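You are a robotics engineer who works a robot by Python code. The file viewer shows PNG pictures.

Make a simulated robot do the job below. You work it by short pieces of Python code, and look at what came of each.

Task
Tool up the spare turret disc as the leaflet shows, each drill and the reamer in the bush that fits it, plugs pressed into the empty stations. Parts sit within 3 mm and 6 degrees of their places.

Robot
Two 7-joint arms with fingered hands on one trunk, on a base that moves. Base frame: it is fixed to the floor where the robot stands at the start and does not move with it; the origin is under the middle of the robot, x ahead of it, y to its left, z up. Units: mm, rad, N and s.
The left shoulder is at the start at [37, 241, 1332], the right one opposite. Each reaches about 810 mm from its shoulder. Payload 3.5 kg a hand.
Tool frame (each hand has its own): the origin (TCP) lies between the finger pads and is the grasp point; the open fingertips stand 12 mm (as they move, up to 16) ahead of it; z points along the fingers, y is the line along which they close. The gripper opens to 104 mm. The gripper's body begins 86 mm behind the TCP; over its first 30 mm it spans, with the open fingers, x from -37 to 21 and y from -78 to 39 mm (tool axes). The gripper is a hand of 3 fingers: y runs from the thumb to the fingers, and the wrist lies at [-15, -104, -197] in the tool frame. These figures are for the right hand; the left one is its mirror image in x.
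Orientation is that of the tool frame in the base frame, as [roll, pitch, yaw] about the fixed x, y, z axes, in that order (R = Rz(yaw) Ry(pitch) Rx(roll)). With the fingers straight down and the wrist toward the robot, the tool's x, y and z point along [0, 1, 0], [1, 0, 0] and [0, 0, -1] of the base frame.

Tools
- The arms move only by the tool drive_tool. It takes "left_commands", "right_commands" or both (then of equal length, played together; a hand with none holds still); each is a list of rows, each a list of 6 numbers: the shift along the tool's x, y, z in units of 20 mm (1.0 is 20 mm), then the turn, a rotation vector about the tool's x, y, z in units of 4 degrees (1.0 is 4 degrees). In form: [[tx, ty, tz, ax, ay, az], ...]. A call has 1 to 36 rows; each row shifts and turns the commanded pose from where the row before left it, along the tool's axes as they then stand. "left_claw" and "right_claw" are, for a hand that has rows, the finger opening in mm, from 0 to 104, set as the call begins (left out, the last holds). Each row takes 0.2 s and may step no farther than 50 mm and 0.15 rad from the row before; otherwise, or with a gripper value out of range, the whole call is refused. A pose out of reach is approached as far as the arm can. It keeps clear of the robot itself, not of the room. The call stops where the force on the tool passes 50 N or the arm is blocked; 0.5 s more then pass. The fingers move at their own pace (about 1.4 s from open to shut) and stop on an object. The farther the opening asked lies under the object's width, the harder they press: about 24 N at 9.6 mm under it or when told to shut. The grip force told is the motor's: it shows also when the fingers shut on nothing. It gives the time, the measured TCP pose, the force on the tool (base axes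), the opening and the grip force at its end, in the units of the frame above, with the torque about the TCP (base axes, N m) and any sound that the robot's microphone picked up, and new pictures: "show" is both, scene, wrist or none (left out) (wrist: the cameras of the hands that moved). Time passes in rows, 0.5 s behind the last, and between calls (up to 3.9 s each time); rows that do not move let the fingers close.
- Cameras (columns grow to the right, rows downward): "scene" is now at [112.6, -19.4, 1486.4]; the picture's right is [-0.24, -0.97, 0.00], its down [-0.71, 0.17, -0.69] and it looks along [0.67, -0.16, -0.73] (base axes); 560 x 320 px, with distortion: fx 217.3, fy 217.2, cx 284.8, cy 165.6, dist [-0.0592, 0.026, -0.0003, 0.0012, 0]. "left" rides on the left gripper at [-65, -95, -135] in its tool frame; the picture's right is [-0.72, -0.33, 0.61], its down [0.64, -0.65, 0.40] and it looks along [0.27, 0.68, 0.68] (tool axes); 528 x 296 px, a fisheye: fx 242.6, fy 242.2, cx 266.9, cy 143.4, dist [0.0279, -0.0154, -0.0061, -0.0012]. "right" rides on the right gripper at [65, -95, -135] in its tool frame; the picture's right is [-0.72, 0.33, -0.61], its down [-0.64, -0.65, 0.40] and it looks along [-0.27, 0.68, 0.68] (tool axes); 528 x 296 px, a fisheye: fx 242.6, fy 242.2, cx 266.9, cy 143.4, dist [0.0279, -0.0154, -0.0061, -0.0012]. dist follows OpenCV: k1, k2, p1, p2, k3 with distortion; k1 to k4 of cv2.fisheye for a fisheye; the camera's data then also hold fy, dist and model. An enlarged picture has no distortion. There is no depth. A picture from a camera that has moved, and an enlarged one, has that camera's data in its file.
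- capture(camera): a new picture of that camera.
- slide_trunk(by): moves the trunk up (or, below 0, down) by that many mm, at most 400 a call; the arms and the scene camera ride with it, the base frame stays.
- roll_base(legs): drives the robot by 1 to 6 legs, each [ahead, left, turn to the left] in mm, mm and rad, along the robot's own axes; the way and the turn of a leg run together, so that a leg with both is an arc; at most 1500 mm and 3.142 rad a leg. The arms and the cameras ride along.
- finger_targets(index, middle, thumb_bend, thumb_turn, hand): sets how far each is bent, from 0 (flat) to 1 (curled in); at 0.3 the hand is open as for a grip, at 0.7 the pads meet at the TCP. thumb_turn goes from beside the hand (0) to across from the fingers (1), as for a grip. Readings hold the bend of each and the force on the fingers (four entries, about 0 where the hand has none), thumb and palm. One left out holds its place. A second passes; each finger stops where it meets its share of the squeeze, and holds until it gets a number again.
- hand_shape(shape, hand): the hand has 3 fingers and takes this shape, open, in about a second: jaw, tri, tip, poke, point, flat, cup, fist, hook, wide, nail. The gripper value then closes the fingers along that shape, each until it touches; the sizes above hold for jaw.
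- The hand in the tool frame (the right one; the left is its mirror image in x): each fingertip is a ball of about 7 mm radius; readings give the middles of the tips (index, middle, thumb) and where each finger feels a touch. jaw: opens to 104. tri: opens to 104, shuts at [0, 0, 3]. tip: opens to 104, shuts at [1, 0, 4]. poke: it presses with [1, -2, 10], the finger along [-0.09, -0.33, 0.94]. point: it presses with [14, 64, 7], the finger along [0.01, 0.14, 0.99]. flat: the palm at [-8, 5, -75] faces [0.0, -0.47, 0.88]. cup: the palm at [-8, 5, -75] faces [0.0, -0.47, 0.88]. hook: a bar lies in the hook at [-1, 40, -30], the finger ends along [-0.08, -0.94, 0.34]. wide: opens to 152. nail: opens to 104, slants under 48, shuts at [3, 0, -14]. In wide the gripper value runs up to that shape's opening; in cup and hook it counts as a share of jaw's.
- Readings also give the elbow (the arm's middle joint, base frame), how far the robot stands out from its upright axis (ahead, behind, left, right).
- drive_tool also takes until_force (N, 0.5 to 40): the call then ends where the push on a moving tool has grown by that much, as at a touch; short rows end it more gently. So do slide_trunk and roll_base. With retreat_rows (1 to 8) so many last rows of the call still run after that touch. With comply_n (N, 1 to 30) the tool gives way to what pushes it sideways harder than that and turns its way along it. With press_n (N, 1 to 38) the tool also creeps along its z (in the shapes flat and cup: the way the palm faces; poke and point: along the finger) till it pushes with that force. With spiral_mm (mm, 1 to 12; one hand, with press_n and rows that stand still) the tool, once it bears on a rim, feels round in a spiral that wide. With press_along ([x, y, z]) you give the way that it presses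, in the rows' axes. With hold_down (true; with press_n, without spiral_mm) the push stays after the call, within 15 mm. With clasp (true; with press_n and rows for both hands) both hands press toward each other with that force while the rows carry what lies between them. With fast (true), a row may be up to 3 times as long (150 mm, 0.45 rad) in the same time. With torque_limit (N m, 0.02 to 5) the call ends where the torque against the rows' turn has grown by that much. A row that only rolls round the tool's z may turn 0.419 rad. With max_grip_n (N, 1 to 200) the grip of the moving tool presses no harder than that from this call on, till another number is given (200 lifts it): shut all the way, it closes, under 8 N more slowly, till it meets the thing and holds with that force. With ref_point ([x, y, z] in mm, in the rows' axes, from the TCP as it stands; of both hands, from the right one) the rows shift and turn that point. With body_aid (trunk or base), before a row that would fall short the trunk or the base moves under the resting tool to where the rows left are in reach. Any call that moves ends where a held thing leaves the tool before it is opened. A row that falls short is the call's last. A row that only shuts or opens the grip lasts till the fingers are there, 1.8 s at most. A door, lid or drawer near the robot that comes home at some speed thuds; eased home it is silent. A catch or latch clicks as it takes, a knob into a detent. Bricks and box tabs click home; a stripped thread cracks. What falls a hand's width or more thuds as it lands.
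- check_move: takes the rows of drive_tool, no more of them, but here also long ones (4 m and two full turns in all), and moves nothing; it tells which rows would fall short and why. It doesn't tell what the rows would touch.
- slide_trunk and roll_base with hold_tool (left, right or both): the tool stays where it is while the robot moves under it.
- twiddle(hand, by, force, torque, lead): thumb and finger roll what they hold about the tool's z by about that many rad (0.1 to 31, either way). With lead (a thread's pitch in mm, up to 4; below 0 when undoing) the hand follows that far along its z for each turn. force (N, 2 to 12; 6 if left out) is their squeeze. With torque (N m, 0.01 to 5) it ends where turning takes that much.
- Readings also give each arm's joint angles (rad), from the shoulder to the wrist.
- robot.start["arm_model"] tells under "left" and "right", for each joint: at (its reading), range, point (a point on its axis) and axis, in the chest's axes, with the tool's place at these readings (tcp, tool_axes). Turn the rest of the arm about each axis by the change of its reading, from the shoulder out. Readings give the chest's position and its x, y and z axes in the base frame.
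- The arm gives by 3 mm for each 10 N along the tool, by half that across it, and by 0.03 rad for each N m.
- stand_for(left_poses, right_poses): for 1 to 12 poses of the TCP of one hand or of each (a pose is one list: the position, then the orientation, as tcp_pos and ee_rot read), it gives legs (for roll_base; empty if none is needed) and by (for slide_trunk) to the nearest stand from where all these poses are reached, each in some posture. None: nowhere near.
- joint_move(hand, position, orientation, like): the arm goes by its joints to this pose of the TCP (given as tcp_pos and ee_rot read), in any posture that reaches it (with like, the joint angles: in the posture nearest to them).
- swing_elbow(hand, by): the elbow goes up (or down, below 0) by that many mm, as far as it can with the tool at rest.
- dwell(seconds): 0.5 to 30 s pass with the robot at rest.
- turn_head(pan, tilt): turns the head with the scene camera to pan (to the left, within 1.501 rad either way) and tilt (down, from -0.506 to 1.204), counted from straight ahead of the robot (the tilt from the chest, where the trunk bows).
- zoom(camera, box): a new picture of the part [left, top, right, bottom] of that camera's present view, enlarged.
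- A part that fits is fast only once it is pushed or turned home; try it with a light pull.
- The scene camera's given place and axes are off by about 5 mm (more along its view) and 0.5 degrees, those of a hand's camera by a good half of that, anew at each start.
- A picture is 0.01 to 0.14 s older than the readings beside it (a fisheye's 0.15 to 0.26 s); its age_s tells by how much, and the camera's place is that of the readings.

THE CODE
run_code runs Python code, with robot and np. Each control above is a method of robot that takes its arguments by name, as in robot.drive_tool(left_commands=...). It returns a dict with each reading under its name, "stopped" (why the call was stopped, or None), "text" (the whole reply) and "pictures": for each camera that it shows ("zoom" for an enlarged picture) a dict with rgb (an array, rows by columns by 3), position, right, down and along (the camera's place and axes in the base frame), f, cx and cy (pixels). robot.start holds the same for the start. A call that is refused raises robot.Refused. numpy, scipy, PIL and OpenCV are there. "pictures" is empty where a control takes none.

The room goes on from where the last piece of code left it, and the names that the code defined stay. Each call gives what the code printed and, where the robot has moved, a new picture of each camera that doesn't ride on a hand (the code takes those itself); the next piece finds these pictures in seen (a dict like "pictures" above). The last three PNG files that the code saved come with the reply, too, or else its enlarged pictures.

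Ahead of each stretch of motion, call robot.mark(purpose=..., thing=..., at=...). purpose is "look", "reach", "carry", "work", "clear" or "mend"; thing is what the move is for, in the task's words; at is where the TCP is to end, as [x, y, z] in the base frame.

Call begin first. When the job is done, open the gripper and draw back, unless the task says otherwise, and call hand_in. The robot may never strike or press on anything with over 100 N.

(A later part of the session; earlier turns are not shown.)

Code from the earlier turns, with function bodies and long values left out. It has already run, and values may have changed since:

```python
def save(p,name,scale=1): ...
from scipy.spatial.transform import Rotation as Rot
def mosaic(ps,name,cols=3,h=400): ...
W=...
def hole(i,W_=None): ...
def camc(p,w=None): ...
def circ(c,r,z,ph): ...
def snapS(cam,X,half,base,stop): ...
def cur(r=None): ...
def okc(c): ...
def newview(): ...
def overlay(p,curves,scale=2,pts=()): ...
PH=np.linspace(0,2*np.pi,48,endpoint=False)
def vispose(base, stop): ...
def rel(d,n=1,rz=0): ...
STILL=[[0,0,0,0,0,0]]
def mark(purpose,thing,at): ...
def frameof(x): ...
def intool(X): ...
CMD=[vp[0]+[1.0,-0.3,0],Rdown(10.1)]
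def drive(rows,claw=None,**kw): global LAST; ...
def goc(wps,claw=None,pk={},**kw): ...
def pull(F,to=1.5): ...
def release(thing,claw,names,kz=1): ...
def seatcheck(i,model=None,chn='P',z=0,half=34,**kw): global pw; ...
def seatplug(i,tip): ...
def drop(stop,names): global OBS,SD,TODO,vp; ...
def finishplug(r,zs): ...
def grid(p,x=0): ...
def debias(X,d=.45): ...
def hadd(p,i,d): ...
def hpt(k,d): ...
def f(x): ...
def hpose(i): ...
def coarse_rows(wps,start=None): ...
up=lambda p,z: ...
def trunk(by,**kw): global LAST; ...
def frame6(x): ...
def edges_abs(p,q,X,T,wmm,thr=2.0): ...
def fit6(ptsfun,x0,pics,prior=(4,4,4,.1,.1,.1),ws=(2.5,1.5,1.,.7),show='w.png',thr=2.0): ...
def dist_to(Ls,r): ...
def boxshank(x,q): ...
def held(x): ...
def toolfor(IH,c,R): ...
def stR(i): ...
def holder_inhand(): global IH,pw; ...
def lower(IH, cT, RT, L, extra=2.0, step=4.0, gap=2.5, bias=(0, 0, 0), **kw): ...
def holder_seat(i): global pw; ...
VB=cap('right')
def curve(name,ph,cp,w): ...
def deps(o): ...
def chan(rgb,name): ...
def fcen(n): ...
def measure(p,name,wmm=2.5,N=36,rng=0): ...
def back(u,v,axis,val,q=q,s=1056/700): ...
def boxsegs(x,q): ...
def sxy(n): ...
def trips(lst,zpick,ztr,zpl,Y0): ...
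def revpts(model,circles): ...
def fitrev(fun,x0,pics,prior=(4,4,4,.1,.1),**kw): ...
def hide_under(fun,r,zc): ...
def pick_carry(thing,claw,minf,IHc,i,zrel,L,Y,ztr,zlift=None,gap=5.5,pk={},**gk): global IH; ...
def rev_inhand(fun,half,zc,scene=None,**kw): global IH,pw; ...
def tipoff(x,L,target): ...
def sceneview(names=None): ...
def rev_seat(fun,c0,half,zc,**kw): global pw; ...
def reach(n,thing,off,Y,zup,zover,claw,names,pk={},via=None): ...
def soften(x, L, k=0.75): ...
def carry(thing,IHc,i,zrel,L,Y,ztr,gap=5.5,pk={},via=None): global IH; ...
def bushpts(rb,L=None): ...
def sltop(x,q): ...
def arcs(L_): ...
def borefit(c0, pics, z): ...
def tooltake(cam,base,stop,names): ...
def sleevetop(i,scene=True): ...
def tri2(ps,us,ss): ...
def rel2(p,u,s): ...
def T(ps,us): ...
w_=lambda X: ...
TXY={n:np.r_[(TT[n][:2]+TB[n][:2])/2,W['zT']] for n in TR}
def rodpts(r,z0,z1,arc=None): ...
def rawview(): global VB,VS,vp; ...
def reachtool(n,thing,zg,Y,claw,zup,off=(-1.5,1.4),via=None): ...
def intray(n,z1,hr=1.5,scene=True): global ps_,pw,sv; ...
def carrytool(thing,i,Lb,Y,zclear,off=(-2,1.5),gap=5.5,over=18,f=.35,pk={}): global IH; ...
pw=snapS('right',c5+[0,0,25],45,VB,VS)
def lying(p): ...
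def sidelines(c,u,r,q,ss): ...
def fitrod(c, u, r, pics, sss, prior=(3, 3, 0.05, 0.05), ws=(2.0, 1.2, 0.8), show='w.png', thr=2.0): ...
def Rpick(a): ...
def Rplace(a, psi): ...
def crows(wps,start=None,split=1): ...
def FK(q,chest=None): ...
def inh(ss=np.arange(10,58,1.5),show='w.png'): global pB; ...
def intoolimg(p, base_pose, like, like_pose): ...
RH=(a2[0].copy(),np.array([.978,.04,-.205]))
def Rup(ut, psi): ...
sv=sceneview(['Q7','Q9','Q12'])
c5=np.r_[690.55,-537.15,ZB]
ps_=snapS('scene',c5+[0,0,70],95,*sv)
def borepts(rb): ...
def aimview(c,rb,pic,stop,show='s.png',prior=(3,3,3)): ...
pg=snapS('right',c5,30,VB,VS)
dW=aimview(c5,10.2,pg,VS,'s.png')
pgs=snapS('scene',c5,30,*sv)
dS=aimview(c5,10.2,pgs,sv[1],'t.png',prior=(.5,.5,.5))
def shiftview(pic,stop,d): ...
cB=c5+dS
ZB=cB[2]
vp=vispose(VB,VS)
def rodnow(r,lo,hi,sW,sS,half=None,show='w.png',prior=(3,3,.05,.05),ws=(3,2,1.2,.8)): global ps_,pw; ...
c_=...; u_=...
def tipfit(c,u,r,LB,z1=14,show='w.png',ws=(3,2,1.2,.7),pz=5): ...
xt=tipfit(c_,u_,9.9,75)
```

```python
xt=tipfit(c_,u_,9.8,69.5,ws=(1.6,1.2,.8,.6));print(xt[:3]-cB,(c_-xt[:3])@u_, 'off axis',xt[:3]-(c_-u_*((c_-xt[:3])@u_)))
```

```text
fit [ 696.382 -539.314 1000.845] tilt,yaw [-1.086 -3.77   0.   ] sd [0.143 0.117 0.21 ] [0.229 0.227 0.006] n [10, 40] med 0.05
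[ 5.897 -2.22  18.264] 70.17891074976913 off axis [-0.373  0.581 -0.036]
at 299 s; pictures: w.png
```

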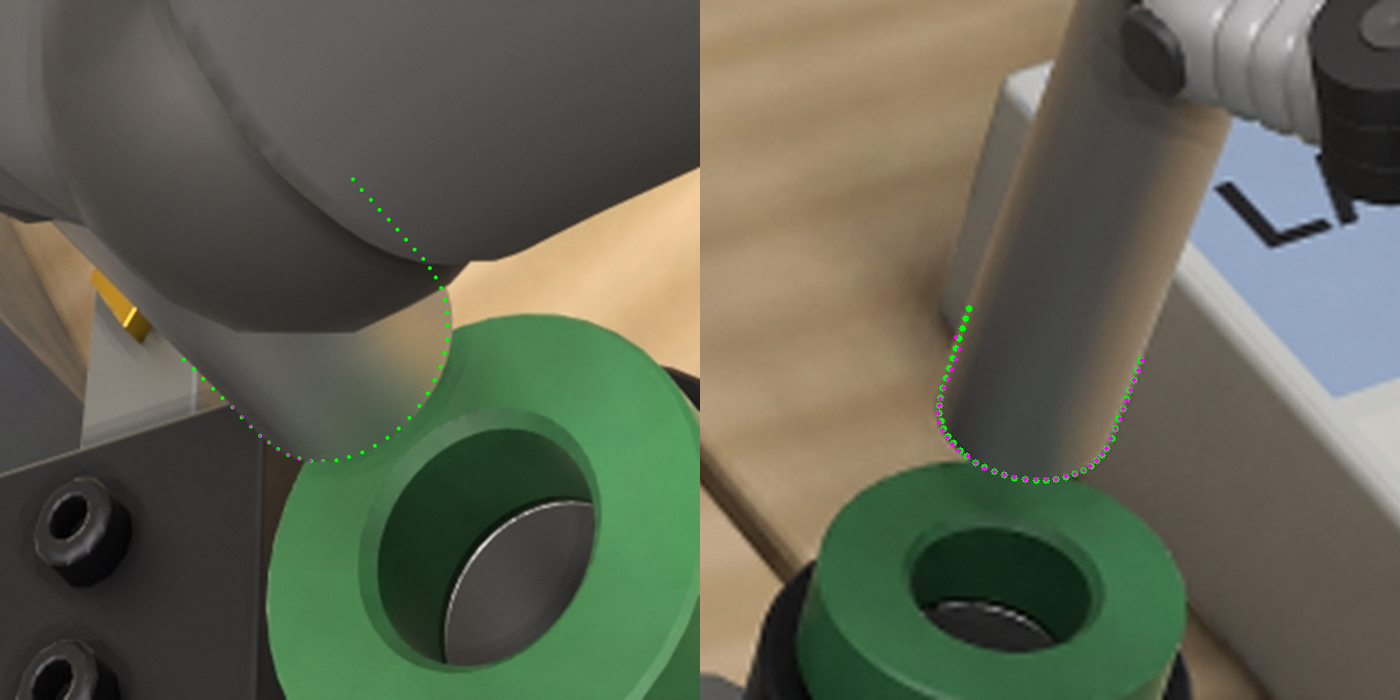

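```python
def alignrod(tip,u,target):
    tt=intool(tip);v=np.cross(u,[0,0,1.]);Rt=Rot.from_rotvec(v/max(np.linalg.norm(v),1e-9)*np.arcsin(np.linalg.norm(v))).as_matrix()@vp[1]
    return np.array(target)-Rt@tt,Rt
u2=(c_+u_*30)-xt[:3];u2/=np.linalg.norm(u2);LB=70.2
RH=(intool(xt[:3]+u2*LB),vp[1].T@u2)
a_,Rt=alignrod(xt[:3],u2,cB+[0,0,4])
CMD[0]=vp[0]+(CMD[0]-vp[0])*.3;CMD[1]=vp[1].copy()
r=goc([(a_+[0,0,6],Rt),(a_,Rt)],pk=dict(vmax=6,wmax=.03,acc=3,blend=3));print(r.get('right_touch'))
def viewbore(cB,rb,names=['Q7','Q9','Q12']):
    global VB,VS,vp,sv
    VB,VS=newview();sv=sceneview(names)
    pg=snapS('right',cB,30,VB,VS);dW=aimview(cB,rb,pg,VS,None);shiftview(pg,VS,-dW);vp=vispose(VB,VS)
    pgs=snapS('scene',cB,30,*sv);dS=aimview(cB,rb,pgs,sv[1],None,prior=(.4,.4,.4));shiftview(pgs,sv[1],-dS)
    print('dW',dW,'dS',dS,'vis',vp[0],'cmd',CMD[0],'read',cur()[0])
viewbore(cB,10.2)
c_,u_=rodnow(9.75,-70,63,np.arange(12,56,1.5),np.r_[np.arange(-60,-15,1.5),np.arange(12,56,2.)],show='a.png',ws=(2,1.2,.8))
xt=tipfit(c_,u_,9.75,LB,ws=(1.6,1.2,.8,.6));print('tilt',np.degrees(u_[:2]),'tip',xt[:3]-cB,'line tip',c_-u_*LB-cB,'in hand',intool(c_),vp[1].T@u_)
```

```text
6 rows
t 300.1 stop: None | tcp [ 684.2 -540.9 1057.1] yaw -51.63 tilt [43.57  34.633] F [0.9, 0.3, -2.7] T [-0.01, 0.01, -0.01] gap 15.7 grip 23.8 
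   ff [13.5, 4.4, 0.1, 0.1, 17.7, 0.0] tips [[4.7, 13.4, 3.0], [-10.3, 13.7, 3.1], [-0.4, -14.3, 1.1]] q [-0.115, 0.347, 1.269, 1.234, 1.595, -0.977, -0.056] chest 1404.0
   >> right joints allow a turn about the tool's z of: [2.094, -0.698]
[[5.4, 9.0, 4.0], [-10.3, 8.7, 5.1], [0.1, -9.4, 2.7]]
{'Q7': (25, 0.03), 'Q9': (23, 0.04), 'Q12': (29, 0.05)}
fit [ 688.656 -539.276  981.435] tilt,yaw [ 0.002 -0.005 -0.   ] sd [1.072 0.136 1.424] [0.058 0.06  0.006] n [48] med 0.06
fit [ 690.456 -537.082  982.605] tilt,yaw [-0.005 -0.004 -0.   ] sd [0.215 0.246 0.272] [0.06  0.059 0.006] n [60] med 0.06
dW [-1.829 -2.181 -1.146] dS [-0.028  0.012  0.023] vis [ 685.776 -541.514 1058.978] cmd [ 685.789 -541.006 1058.433] read [ 684.2 -540.9 1057.1]
rod [ 691.147 -537.857 1057.367] [-0.007  0.004  1.   ] sd [0.175 0.19 ] [0.27  0.313] n [58, 86] med 0.11
fit [ 691.328 -537.303  986.667] tilt,yaw [-0.198 -0.384  0.   ] sd [0.166 0.159 0.243] [0.238 0.228 0.006] n [8, 43] med 0.05
tilt [-0.377  0.219] tip [ 0.843 -0.208  4.085] line tip [ 1.124 -1.03   4.588] in hand [-0.029  0.468  6.678] [ 0.971 -0.017 -0.239]
at 300 s; pictures: scene, a.png, w.png
```

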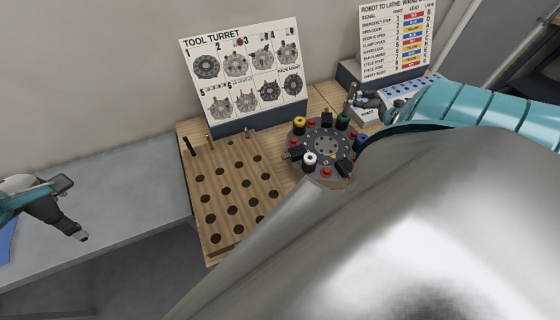

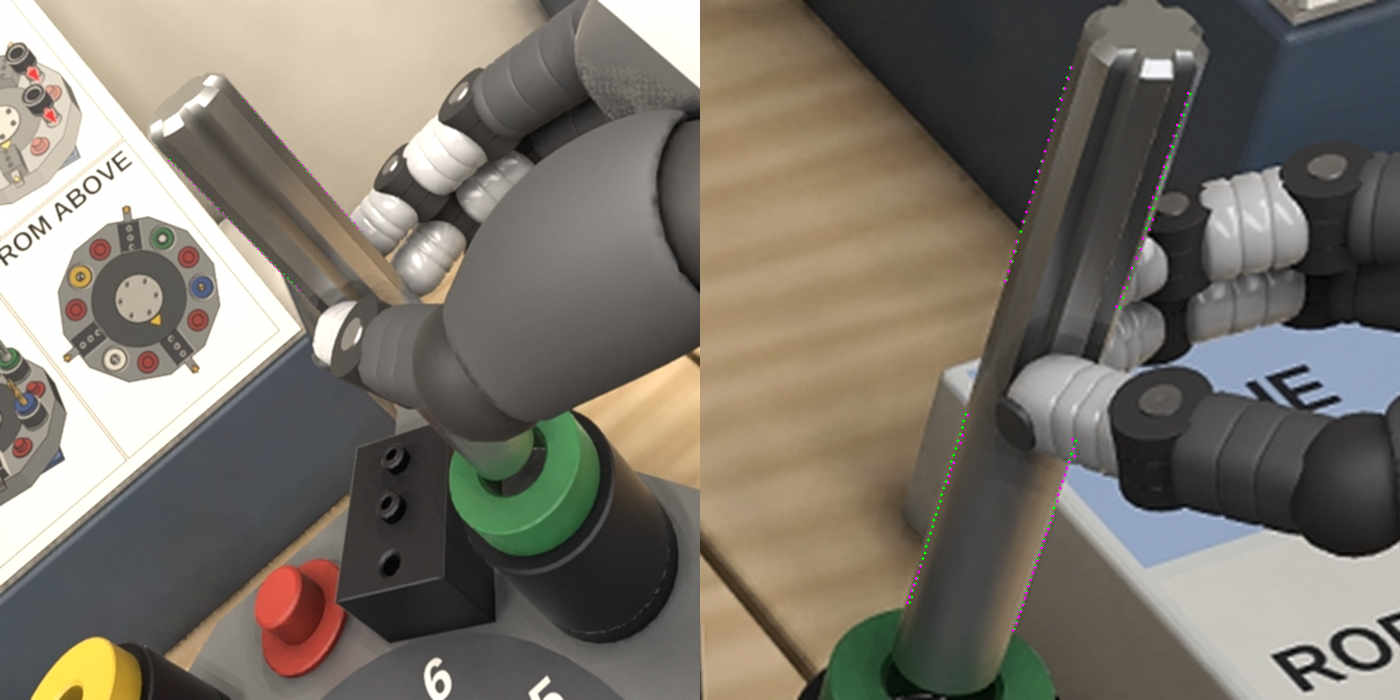

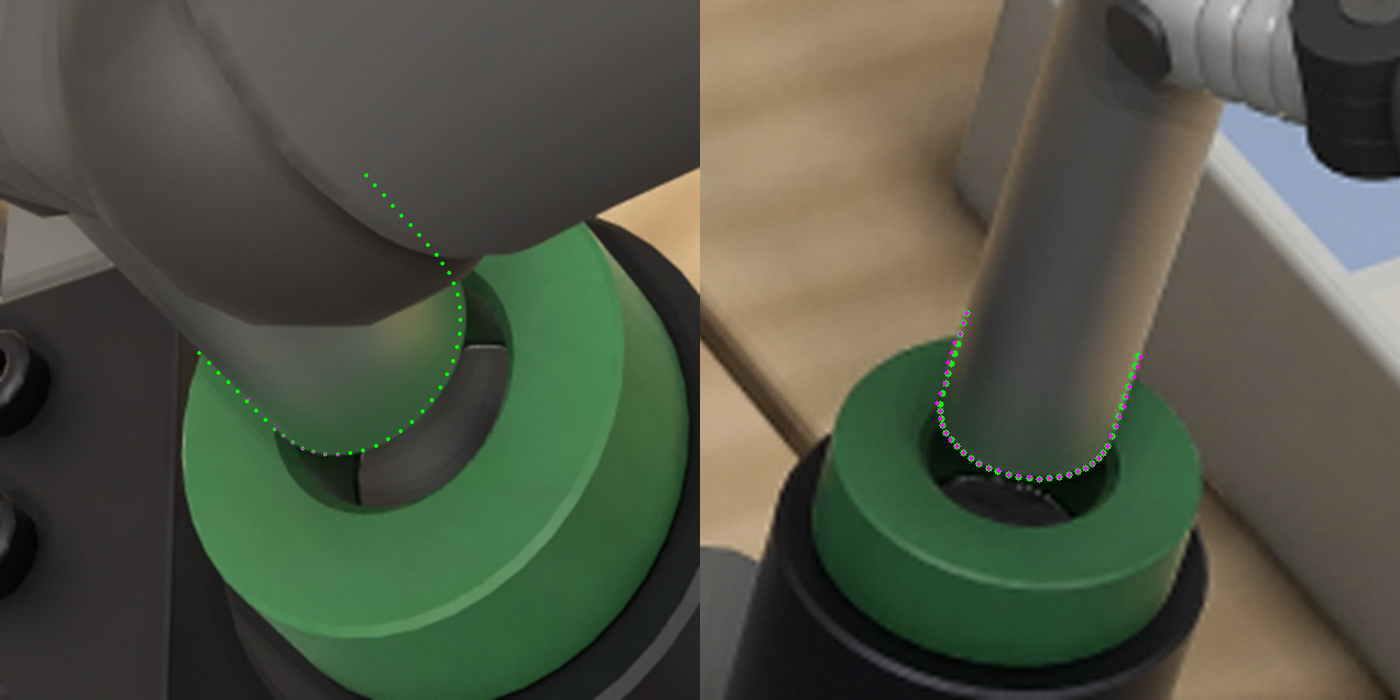

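```python
dv=lambda v:vp[1].T@np.array(v,float)
rows=rel(dv([-.9,.35,-1.5]),1)+rel(dv([0,0,-6]),3)+rel(dv([0,0,-45.5]),12)+STILL
z0=cur()[0][2];r=drive(rows,until_force=4);print('went down',z0-cur()[0][2],r.get('right_touch'))
sv=sceneview(['Q7','Q9','Q12']);ps_=snapS('scene',cB+[0,0,45],70,*sv);save(ps_,'a.png',3)
```

```text
t 301.7 stop: stopped in row 6 (right hand): the force on the tool changed by as much as was asked; the commanded pose now lies on the row's line, as far along as the tool got | tcp [ 684.8 -541.6 1052.7] yaw -51.63 tilt [43.57  34.633] F [0.1, -1.1, -1.4] T [0.03, 0.02, -0.03] gap 15.3 grip 24.1 
   ff [15.2, 3.1, 0.1, 0.0, 17.9, 0.0] tips [[4.7, 13.4, 3.0], [-11.9, 12.7, 1.8], [1.2, -13.2, 1.8]] q [-0.108, 0.349, 1.272, 1.21, 1.602, -0.979, -0.082] chest 1404.0
   >> right joints allow a turn about the tool's z of: [2.094, -0.698]
   >> stopped in row 6 (right hand): the force on the tool changed by as much as was asked; the commanded pose now lies on the row's line, as far along as the tool got
went down 4.399999999999864 [[6.1, 10.5, 3.3], [-10.9, 7.7, 4.8], [1.2, -9.5, 3.8]]
{'Q7': (25, 0.03), 'Q9': (23, 0.05), 'Q12': (29, 0.05)}
at 302 s; pictures: scene, a.png
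```

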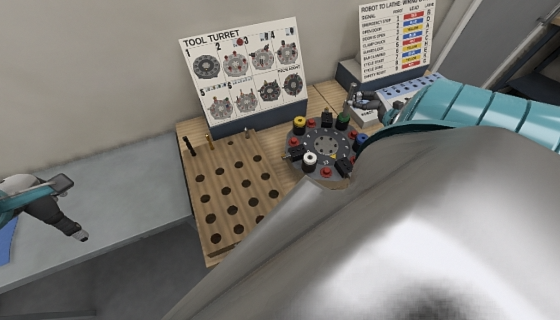

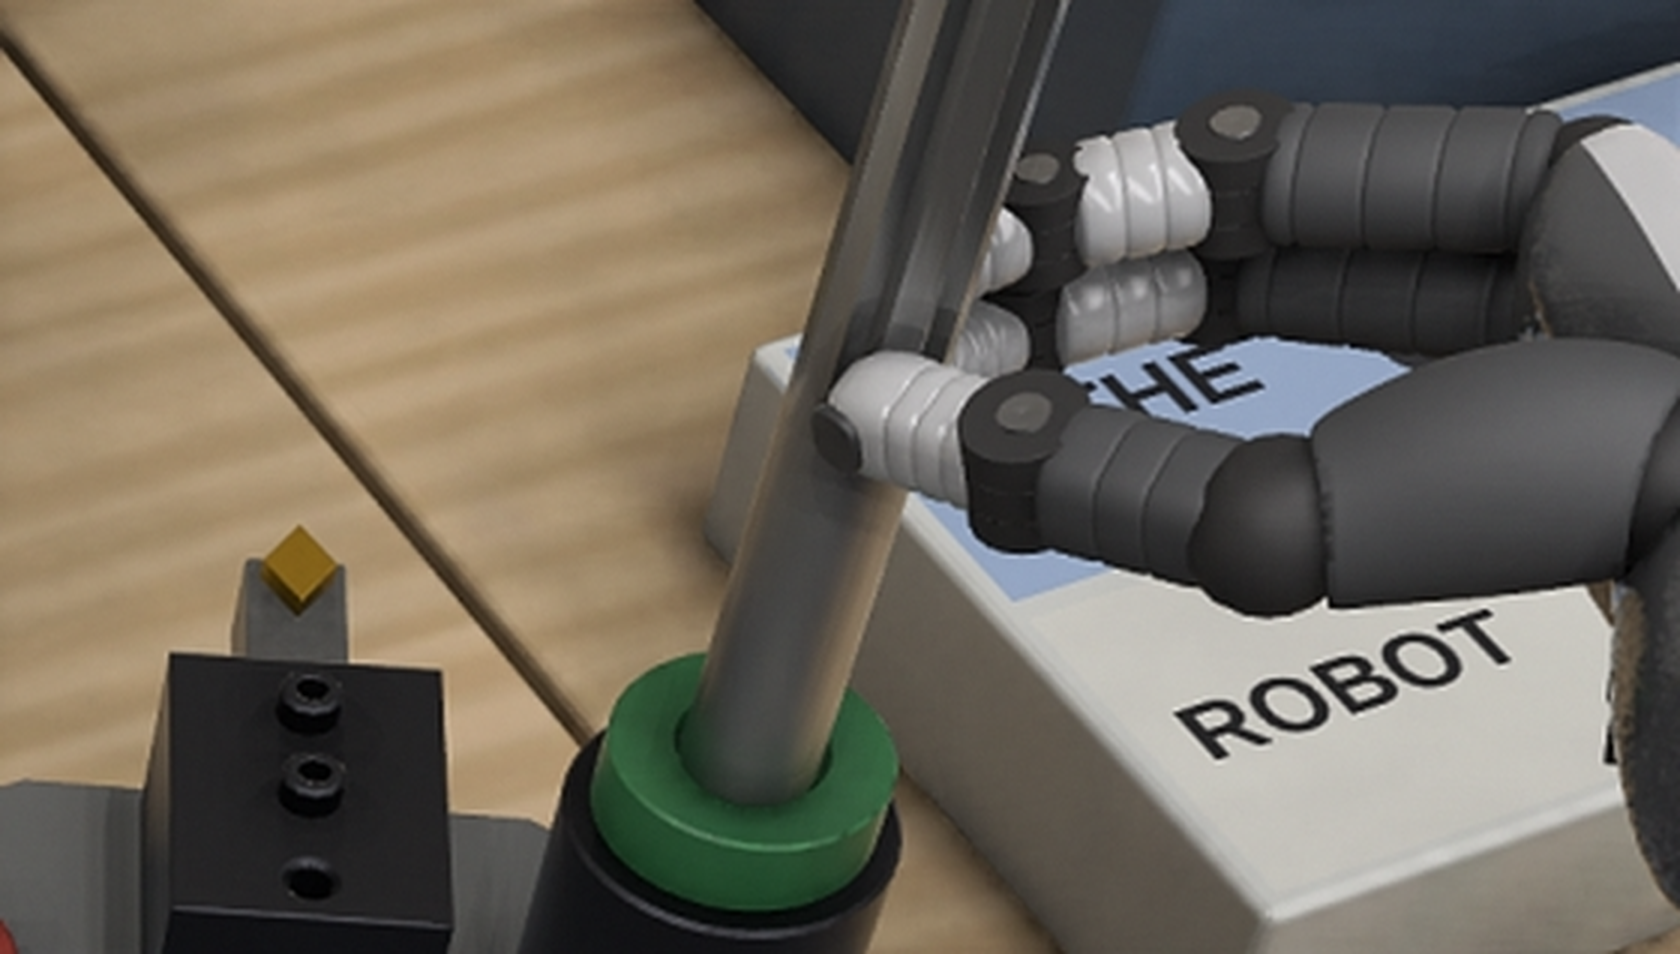

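```python
viewbore(cB,10.2)
c_,u_=rodnow(9.75,-70,63,np.arange(12,56,1.5),np.r_[np.arange(-60,-15,1.5),np.arange(12,56,2.)],show='a.png',ws=(2,1.2,.8))
xt=tipfit(c_,u_,9.75,(c_[2]-cB[2])/u_[2],ws=(1.2,.8,.6),pz=.3);print('tilt',np.degrees(u_[:2]),'tip',xt[:3]-cB,'line tip',c_-u_*(c_[2]-cB[2])/u_[2]-cB,'in hand',intool(c_),vp[1].T@u_)
a=snapS('right',cB,16,VB,VS);b=snapS('scene',cB,16,*sv);mosaic([a['rgb'],b['rgb']],'b.png',cols=2,h=700)
```

```text
{'Q7': (26, 0.04), 'Q9': (23, 0.05), 'Q12': (29, 0.05)}
fit [ 688.691 -538.545  981.937] tilt,yaw [ 0.    -0.001  0.   ] sd [0.813 0.168 1.096] [0.057 0.057 0.006] n [27] med 0.03
fit [ 690.513 -537.026  982.603] tilt,yaw [-0.004 -0.004  0.   ] sd [0.224 0.262 0.287] [0.059 0.059 0.006] n [47] med 0.04
dW [-1.793 -1.45  -0.644] dS [0.029 0.068 0.022] vis [ 686.124 -541.563 1052.803] cmd [ 684.82  -540.679 1047.147] read [ 684.8 -541.6 1052.7]
rod [ 690.476 -537.519 1051.168] [ 0.036 -0.048  0.998] sd [0.158 0.175] [0.226 0.258] n [58, 82] med 0.06
fit [ 687.68  -533.805  982.653] tilt,yaw [ 2.773  2.054 -0.   ] sd [0.212 0.101 0.188] [0.236 0.23  0.006] n [21, 37] med 0.14
tilt [ 2.061 -2.752] tip [-2.805  3.29   0.071] line tip [-2.481  2.876  0.   ] in hand [-0.175 -0.466  6.141] [ 0.969  0.052 -0.24 ]
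at 302 s; pictures: a.png, w.png, b.png
```

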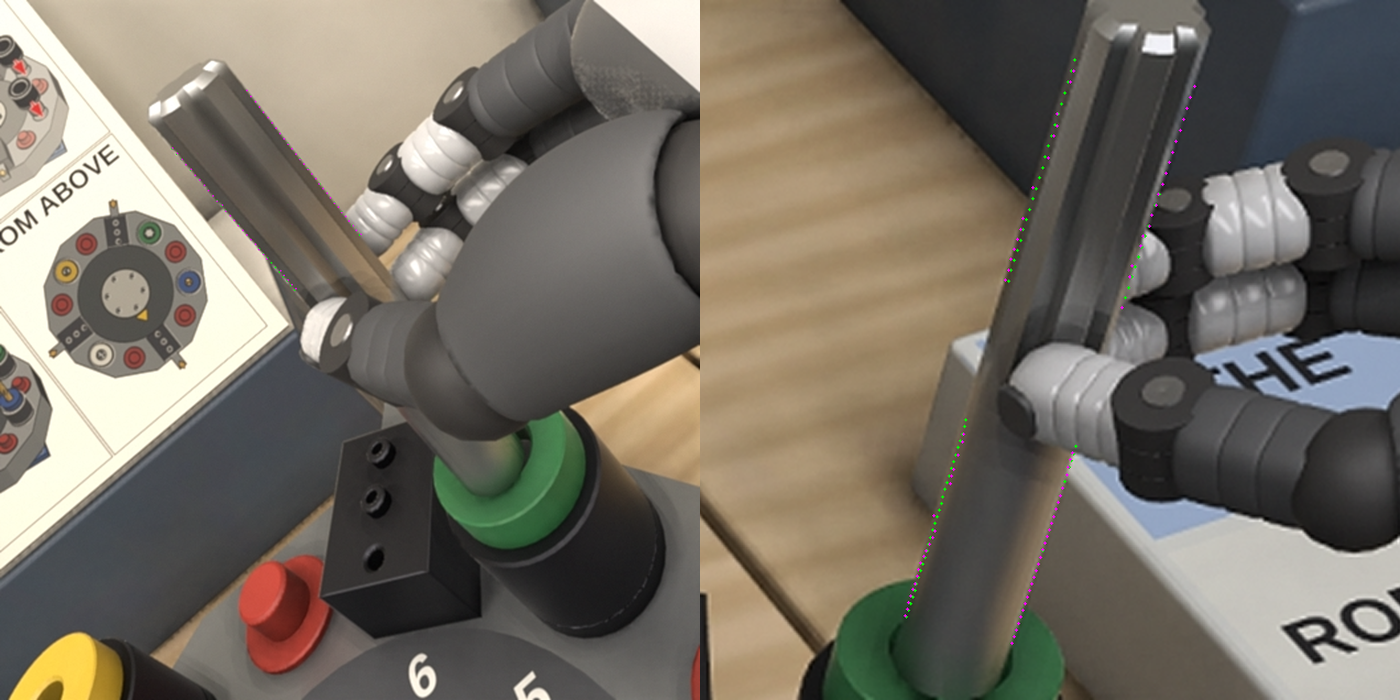

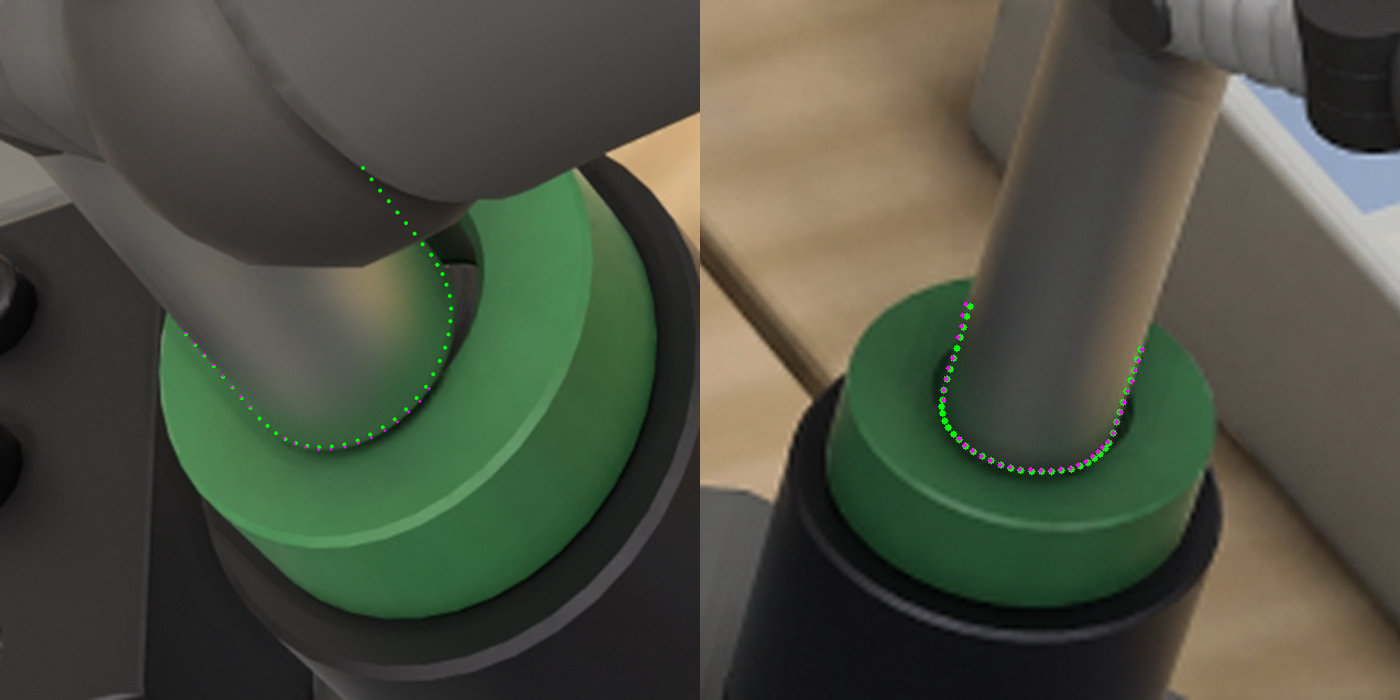

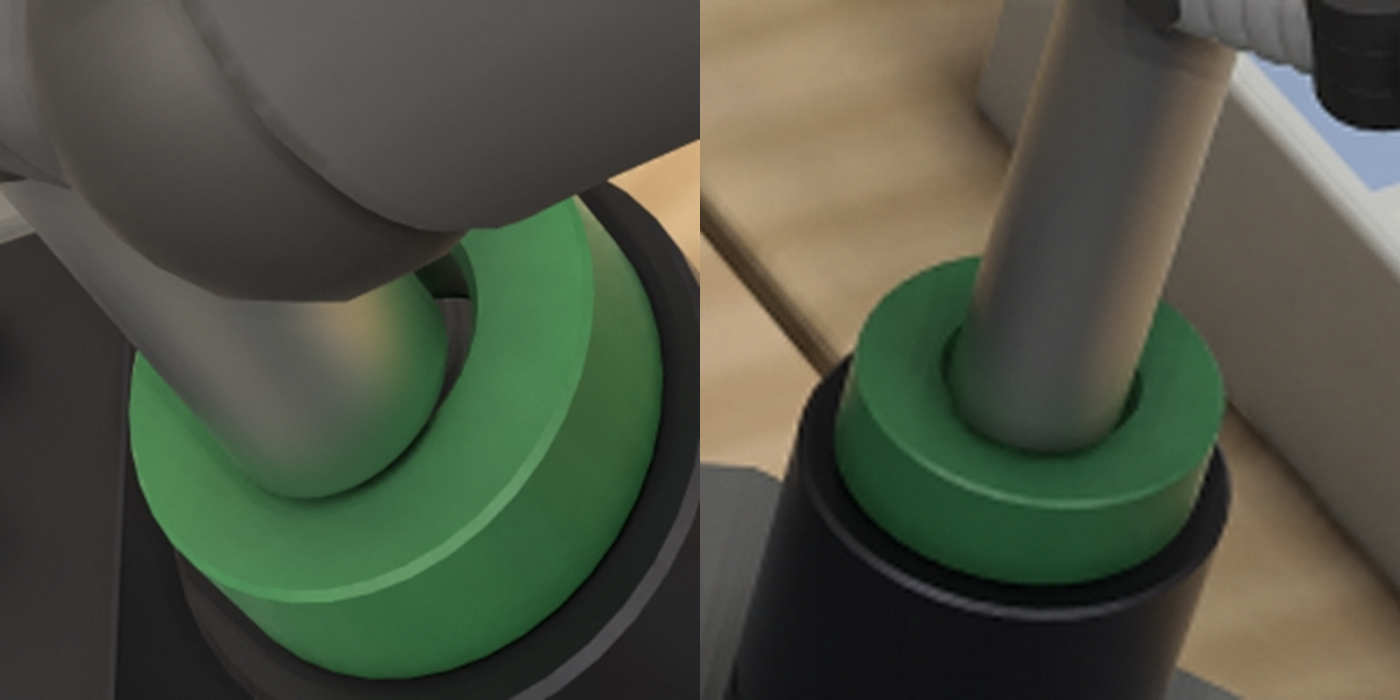

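```python
RH=(intool(c_),vp[1].T@u_)
r=drive(rel(dv([.66*5.5,-.75*5.5,.2]),4)+STILL*2);print(r.get('right_touch'))
viewbore(cB,10.2)
c_,u_=rodnow(9.75,-70,63,np.arange(12,56,1.5),np.r_[np.arange(-60,-15,1.5),np.arange(12,56,2.)],show='a.png',ws=(3,2,1.2,.8))
print('tilt',np.degrees(u_[:2]),'line tip',c_-u_*(c_[2]-cB[2])/u_[2]-cB,'in hand',intool(c_),vp[1].T@u_)
a=snapS('right',cB,16,VB,VS);b=snapS('scene',cB,16,*sv);mosaic([a['rgb'],b['rgb']],'b.png',cols=2,h=700)
```

```text
t 303.3 stop: None | tcp [ 688.4 -544.2 1051.8] yaw -51.62 tilt [43.468 34.681] F [-1.6, 0.8, -3.3] T [0.05, 0.03, 0.04] gap 15.4 grip 24.0 
   ff [15.3, 3.1, 0.0, 0.1, 18.6, 0.0] tips [[4.7, 13.4, 3.0], [-11.9, 12.7, 1.8], [-0.9, -14.1, 1.5]] q [-0.103, 0.365, 1.267, 1.187, 1.6, -0.979, -0.082] chest 1404.0
   >> right joints allow a turn about the tool's z of: [2.094, -0.698]
[[4.6, 9.7, 4.4], [-10.7, 7.6, 5.0], [0.0, -9.1, 4.5]]
{'Q7': (26, 0.04), 'Q9': (23, 0.05), 'Q12': (29, 0.04)}
fit [ 687.96  -538.545  982.169] tilt,yaw [ 0.001 -0.005 -0.   ] sd [0.576 0.127 0.742] [0.057 0.06  0.006] n [46] med 0.05
fit [ 690.498 -537.072  982.615] tilt,yaw [-0.006 -0.005  0.   ] sd [0.213 0.247 0.276] [0.061 0.06  0.006] n [59] med 0.06
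dW [-2.525 -1.45  -0.413] dS [0.014 0.023 0.033] vis [ 689.216 -544.169 1052.49 ] cmd [ 688.441 -544.812 1047.324] read [ 688.4 -544.2 1051.8]
rod [ 694.279 -540.326 1050.812] [ 0.049 -0.036  0.998] sd [0.181 0.174] [0.253 0.262] n [59, 78] med 0.11
tilt [ 2.79  -2.069] line tip [ 0.466 -0.763  0.   ] in hand [-0.1    0.138  6.572] [ 0.973  0.044 -0.225]
at 303 s; pictures: scene, a.png, b.png
```

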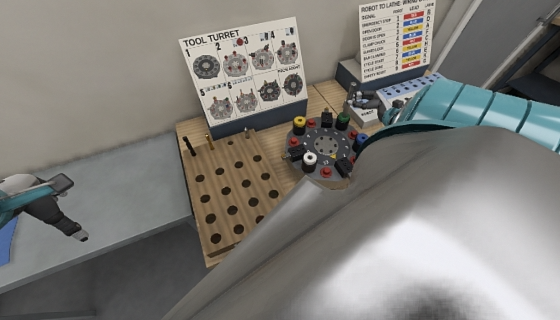

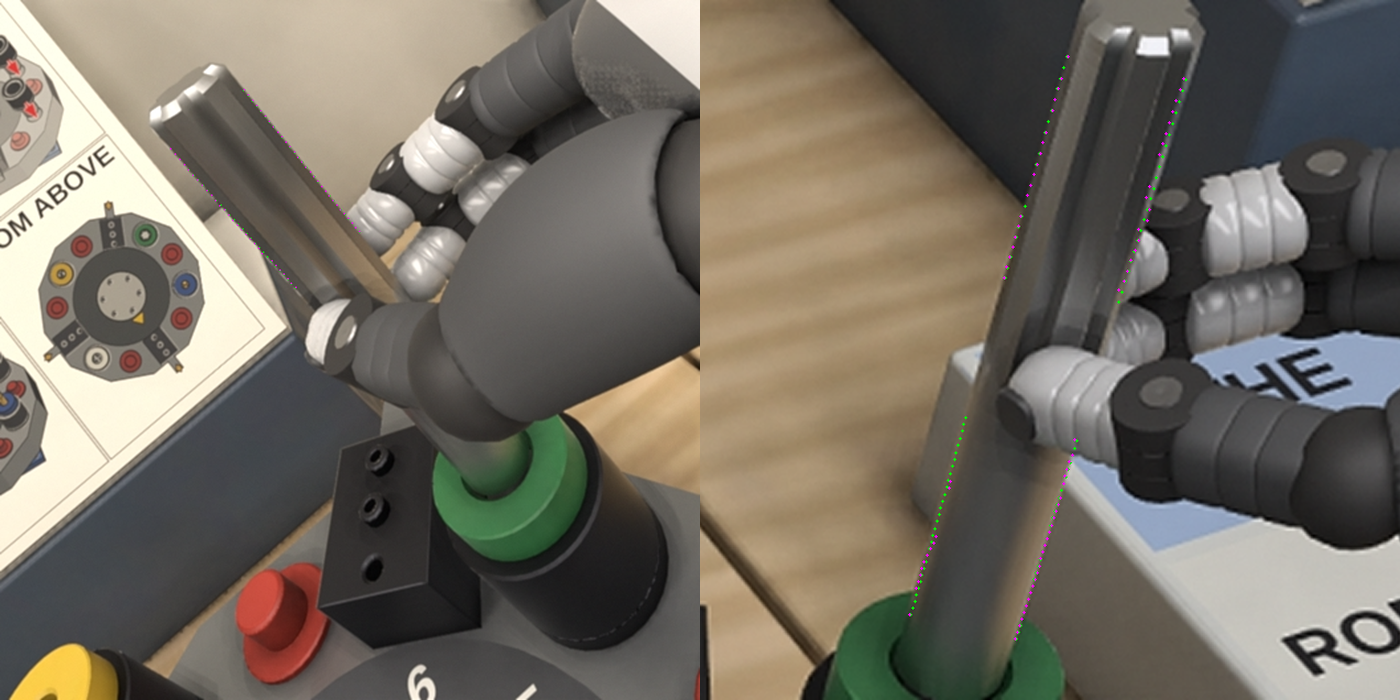

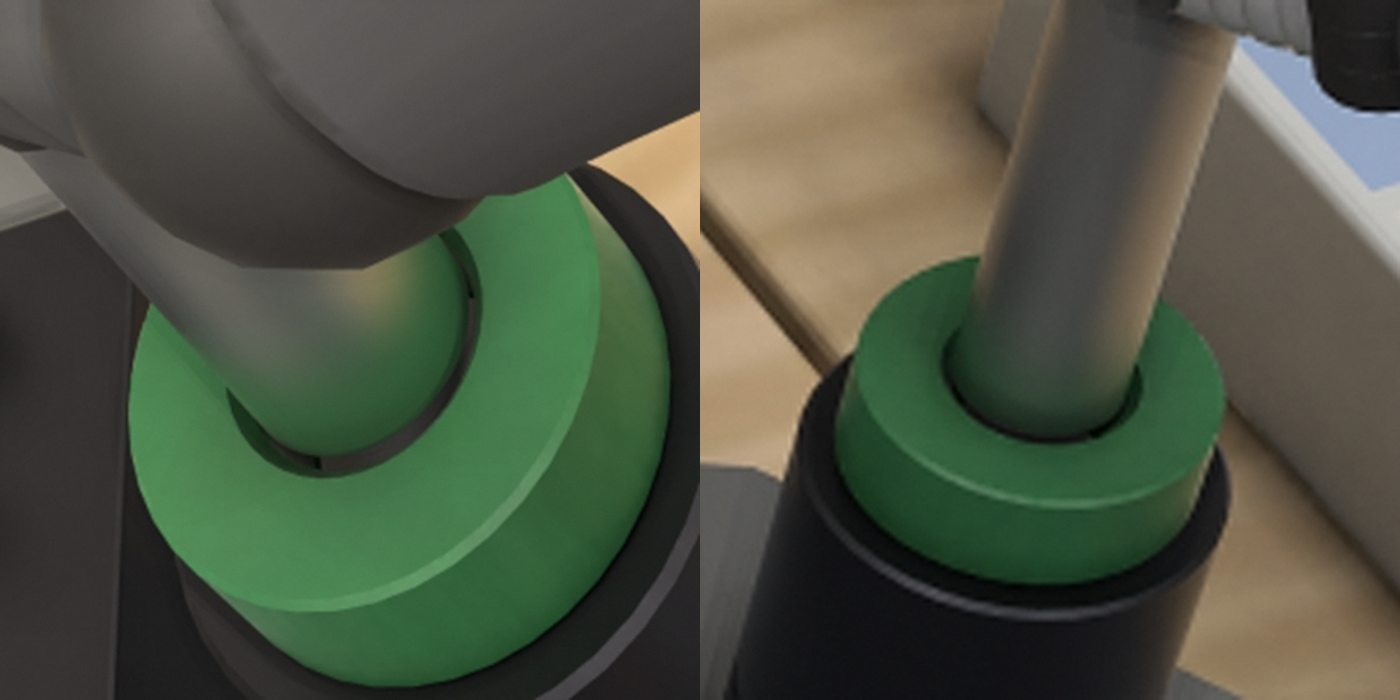

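```python
RH=(intool(c_),vp[1].T@u_);lat=cB[:2]-c_[:2];print(lat)
rows=rel(dv([0,0,-3.6]),3)+rel(dv([lat[0],lat[1],-8.8]),4)+rel(dv([0,0,-34]),9)+STILL
z0=cur()[0][2];r=drive(rows,until_force=4);print('went down',z0-cur()[0][2],r.get('right_touch'))
sv=sceneview(['Q7','Q9','Q12']);ps_=snapS('scene',cB+[0,0,45],70,*sv);save(ps_,'a.png',3)
```

```text
[-3.795  3.231]
t 306.9 stop: None | tcp [ 685.2 -541.9 1005.4] yaw -51.68 tilt [43.515 34.643] F [-0.4, -0.4, -2.1] T [0.02, 0.09, 0.0] gap 15.8 grip 23.5 
   ff [14.5, 4.1, 0.0, 0.1, 18.4, 0.0] tips [[3.8, 13.3, 3.1], [-11.6, 13.3, 3.0], [-1.1, -13.8, 2.0]] q [-0.047, 0.384, 1.293, 0.972, 1.658, -1.011, -0.298] chest 1404.0
   >> right joints allow a turn about the tool's z of: [1.92, -0.349]
went down 46.39999999999998 [[4.4, 9.1, 3.9], [-11.1, 9.5, 5.5], [-1.3, -8.9, 3.3]]
{'Q7': (25, 0.03), 'Q9': (23, 0.05), 'Q12': (29, 0.05)}
at 307 s; pictures: scene, a.png
```

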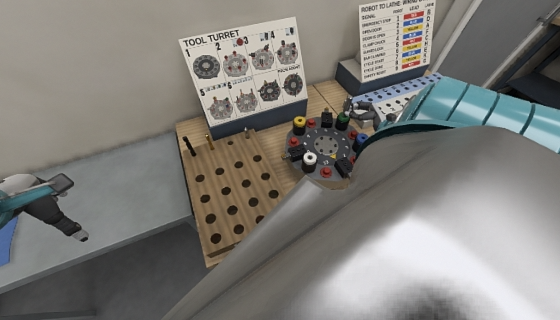

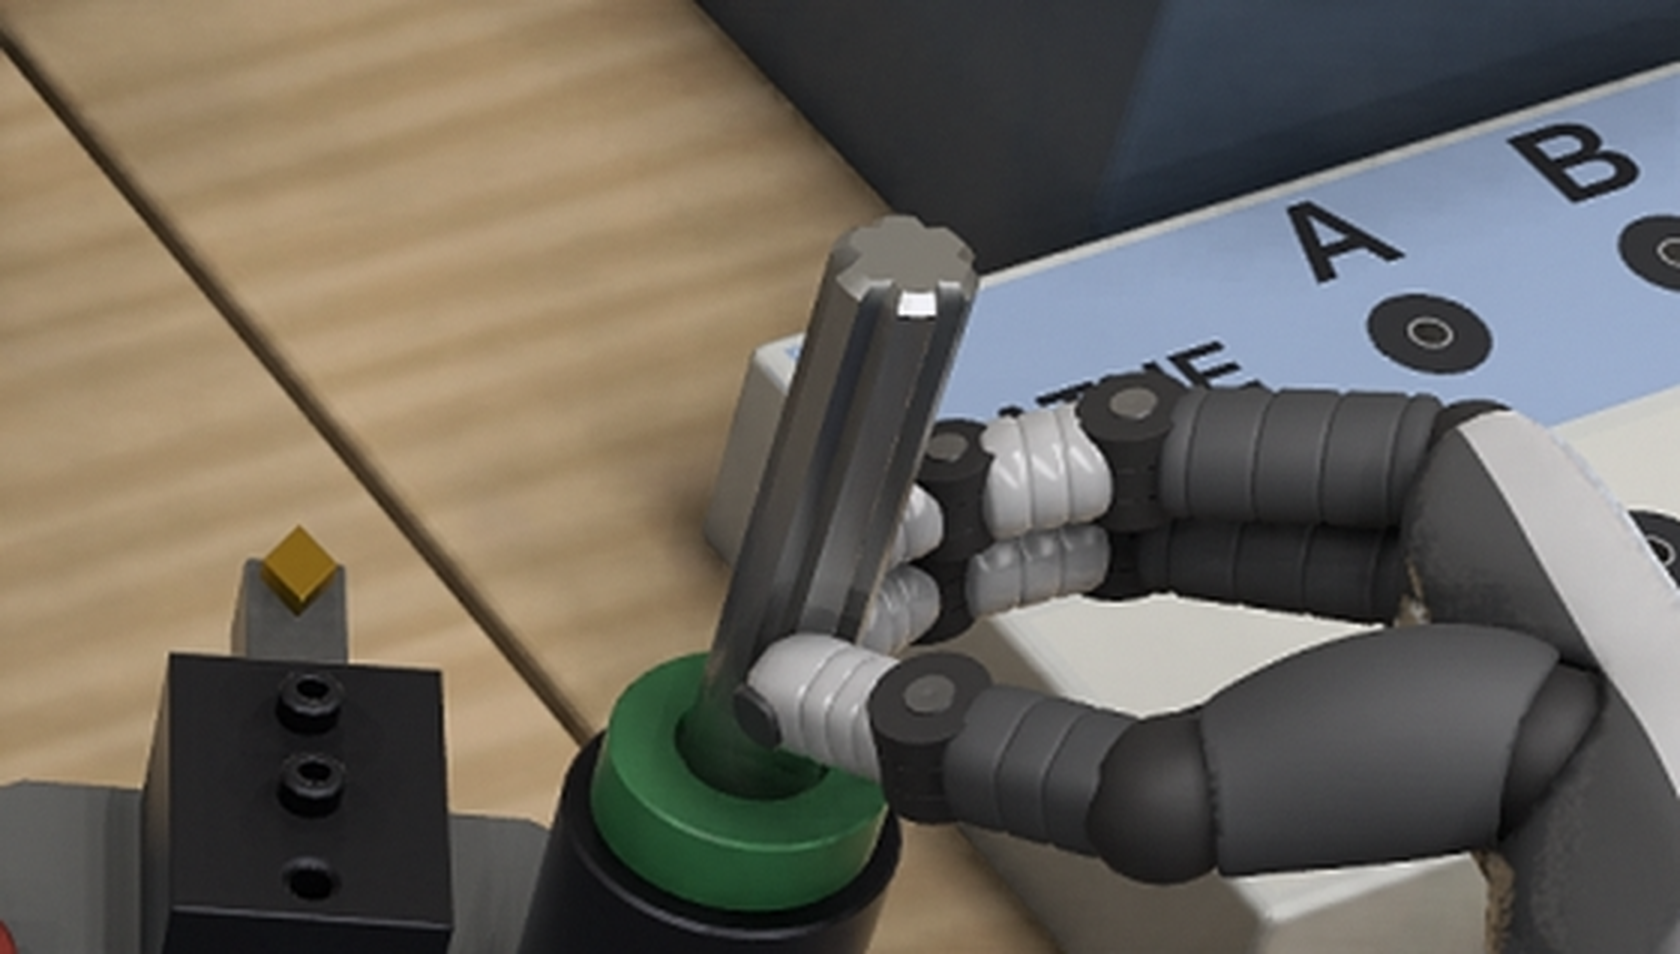

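```python
def topz(c,r,guess,scene=None,zt=0,show='w.png'):
    # height of a tool's top from the scene view, with the axis on the bore
    p=snapS('scene',np.r_[c[:2],guess],22,*sv);return p
p0=snapS('scene',cB+[0,0,82],25,*sv)
mark('clear','reamer',cur()[0]);r=drive(STILL*3,claw=38)
sv=sceneview(['Q7','Q9','Q12']);p1=snapS('scene',cB+[0,0,82],25,*sv)
cs=lambda p:[circ(cB[:2],8.3,cB[2]+z,PH) for z in (70,80,90)]
mosaic([overlay(p0,cs(p0)),overlay(p1,cs(p1))],'a.png',cols=2,h=700)
```

```text
t 308.7 stop: None | tcp [ 685.2 -541.9 1005.6] yaw -51.66 tilt [43.568 34.662] F [0.5, -0.4, 0.9] T [0.01, 0.0, 0.02] gap 36.3 grip 0.1 
   ff [0.0, 0.1, 0.0, 0.1, 0.1, 0.0] tips [[6.5, 26.6, 3.4], [-10.2, 25.1, 3.5], [-1.0, -27.1, 3.2]] q [-0.045, 0.384, 1.295, 0.97, 1.66, -1.011, -0.304] chest 1404.1
   >> right joints allow a turn about the tool's z of: [1.92, -0.349]
{'Q7': (26, 0.04), 'Q9': (23, 0.04), 'Q12': (29, 0.04)}
at 309 s; pictures: scene, a.png
```

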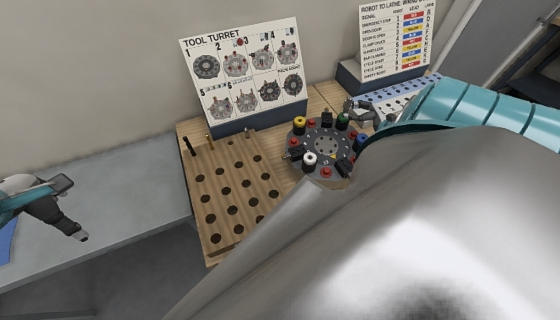

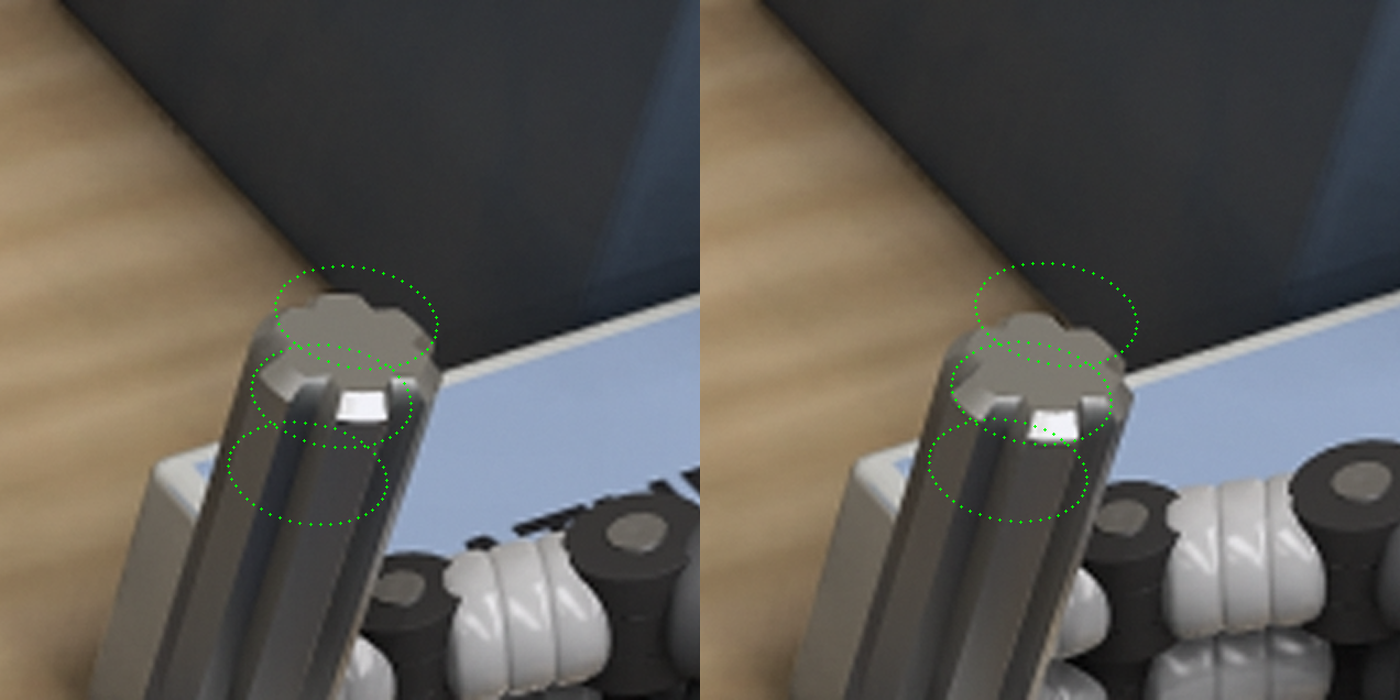

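```python
viewbore(cB,10.2)
CMD[0]=vp[0].copy();CMD[1]=vp[1].copy()
A_=np.radians(14);UT=np.array([np.cos(A_),0,-np.sin(A_)]);PT=np.array([0,0,3.])
def side(c,z,psi):
    R=Rup(UT,psi);return np.r_[c[:2],z]-R@PT,R
G=dict(centre=77.,gold=82.,black=85.);ST=dict(centre=8,gold=3,black=11)
for dz in (0,60,90,120):
  for n,pp,pq in [('centre',35,50),('gold',30,35),('black',35,50)]:
    zg=W['zT']-41+G[n];zt=ZB+G[n]+22;h=hole(ST[n])
    wps=[(up(CMD[0],1095+dz),CMD[1].copy()),side(TXY[n],1040+dz,pp),side(TXY[n],zg+dz,pp),side(TXY[n],zt-40+dz,pp),side((TXY[n]+h)/2,zt+dz,(pp+pq)/2),side(h,zt+dz,pq),side(h,ZB-50+G[n]+dz,pq),side(h,1100+dz,pq)]
    c=robot.check_move(right_commands=crows(wps));print(dz,n,okc(c),'' if okc(c) else c['text'][:170])
```

```text
{'Q7': (26, 0.04), 'Q9': (23, 0.04), 'Q12': (29, 0.05)}
fit [ 688.311 -532.95   985.662] tilt,yaw [0. 0. 0.] sd [1.412 0.341 1.061] [0.057 0.057 0.006] n [18] med 0.26
fit [ 690.549 -537.049  982.604] tilt,yaw [-0.002 -0.005 -0.   ] sd [0.235 0.259 0.288] [0.058 0.06  0.006] n [54] med 0.06
dW [-2.174  4.144  3.081] dS [0.065 0.046 0.023] vis [ 686.199 -547.346 1003.219] cmd [ 684.635 -541.712 1000.916] read [ 685.2 -541.9 1005.6]
0 centre True 
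0 gold True 
0 black False right hand would fall short: row 3 (row 3: the arm is stretched; short by 17.0 mm and 0.0 rad; another posture of the arm reaches the last pose; with body_aid the robot l
60 centre True 
60 gold True 
60 black True 
90 centre True 
90 gold True 
90 black True 
120 centre True 
120 gold True 
120 black False right hand would fall short: row 6 (row 6: joint 4 at its end (1 is at the shoulder); short by 132.0 mm and 0.07 rad; another posture of the arm reaches the last pose; wi
at 309 s; pictures: scene, 1028_zoom.png, 1029_zoom.png, 1030_zoom.png
```

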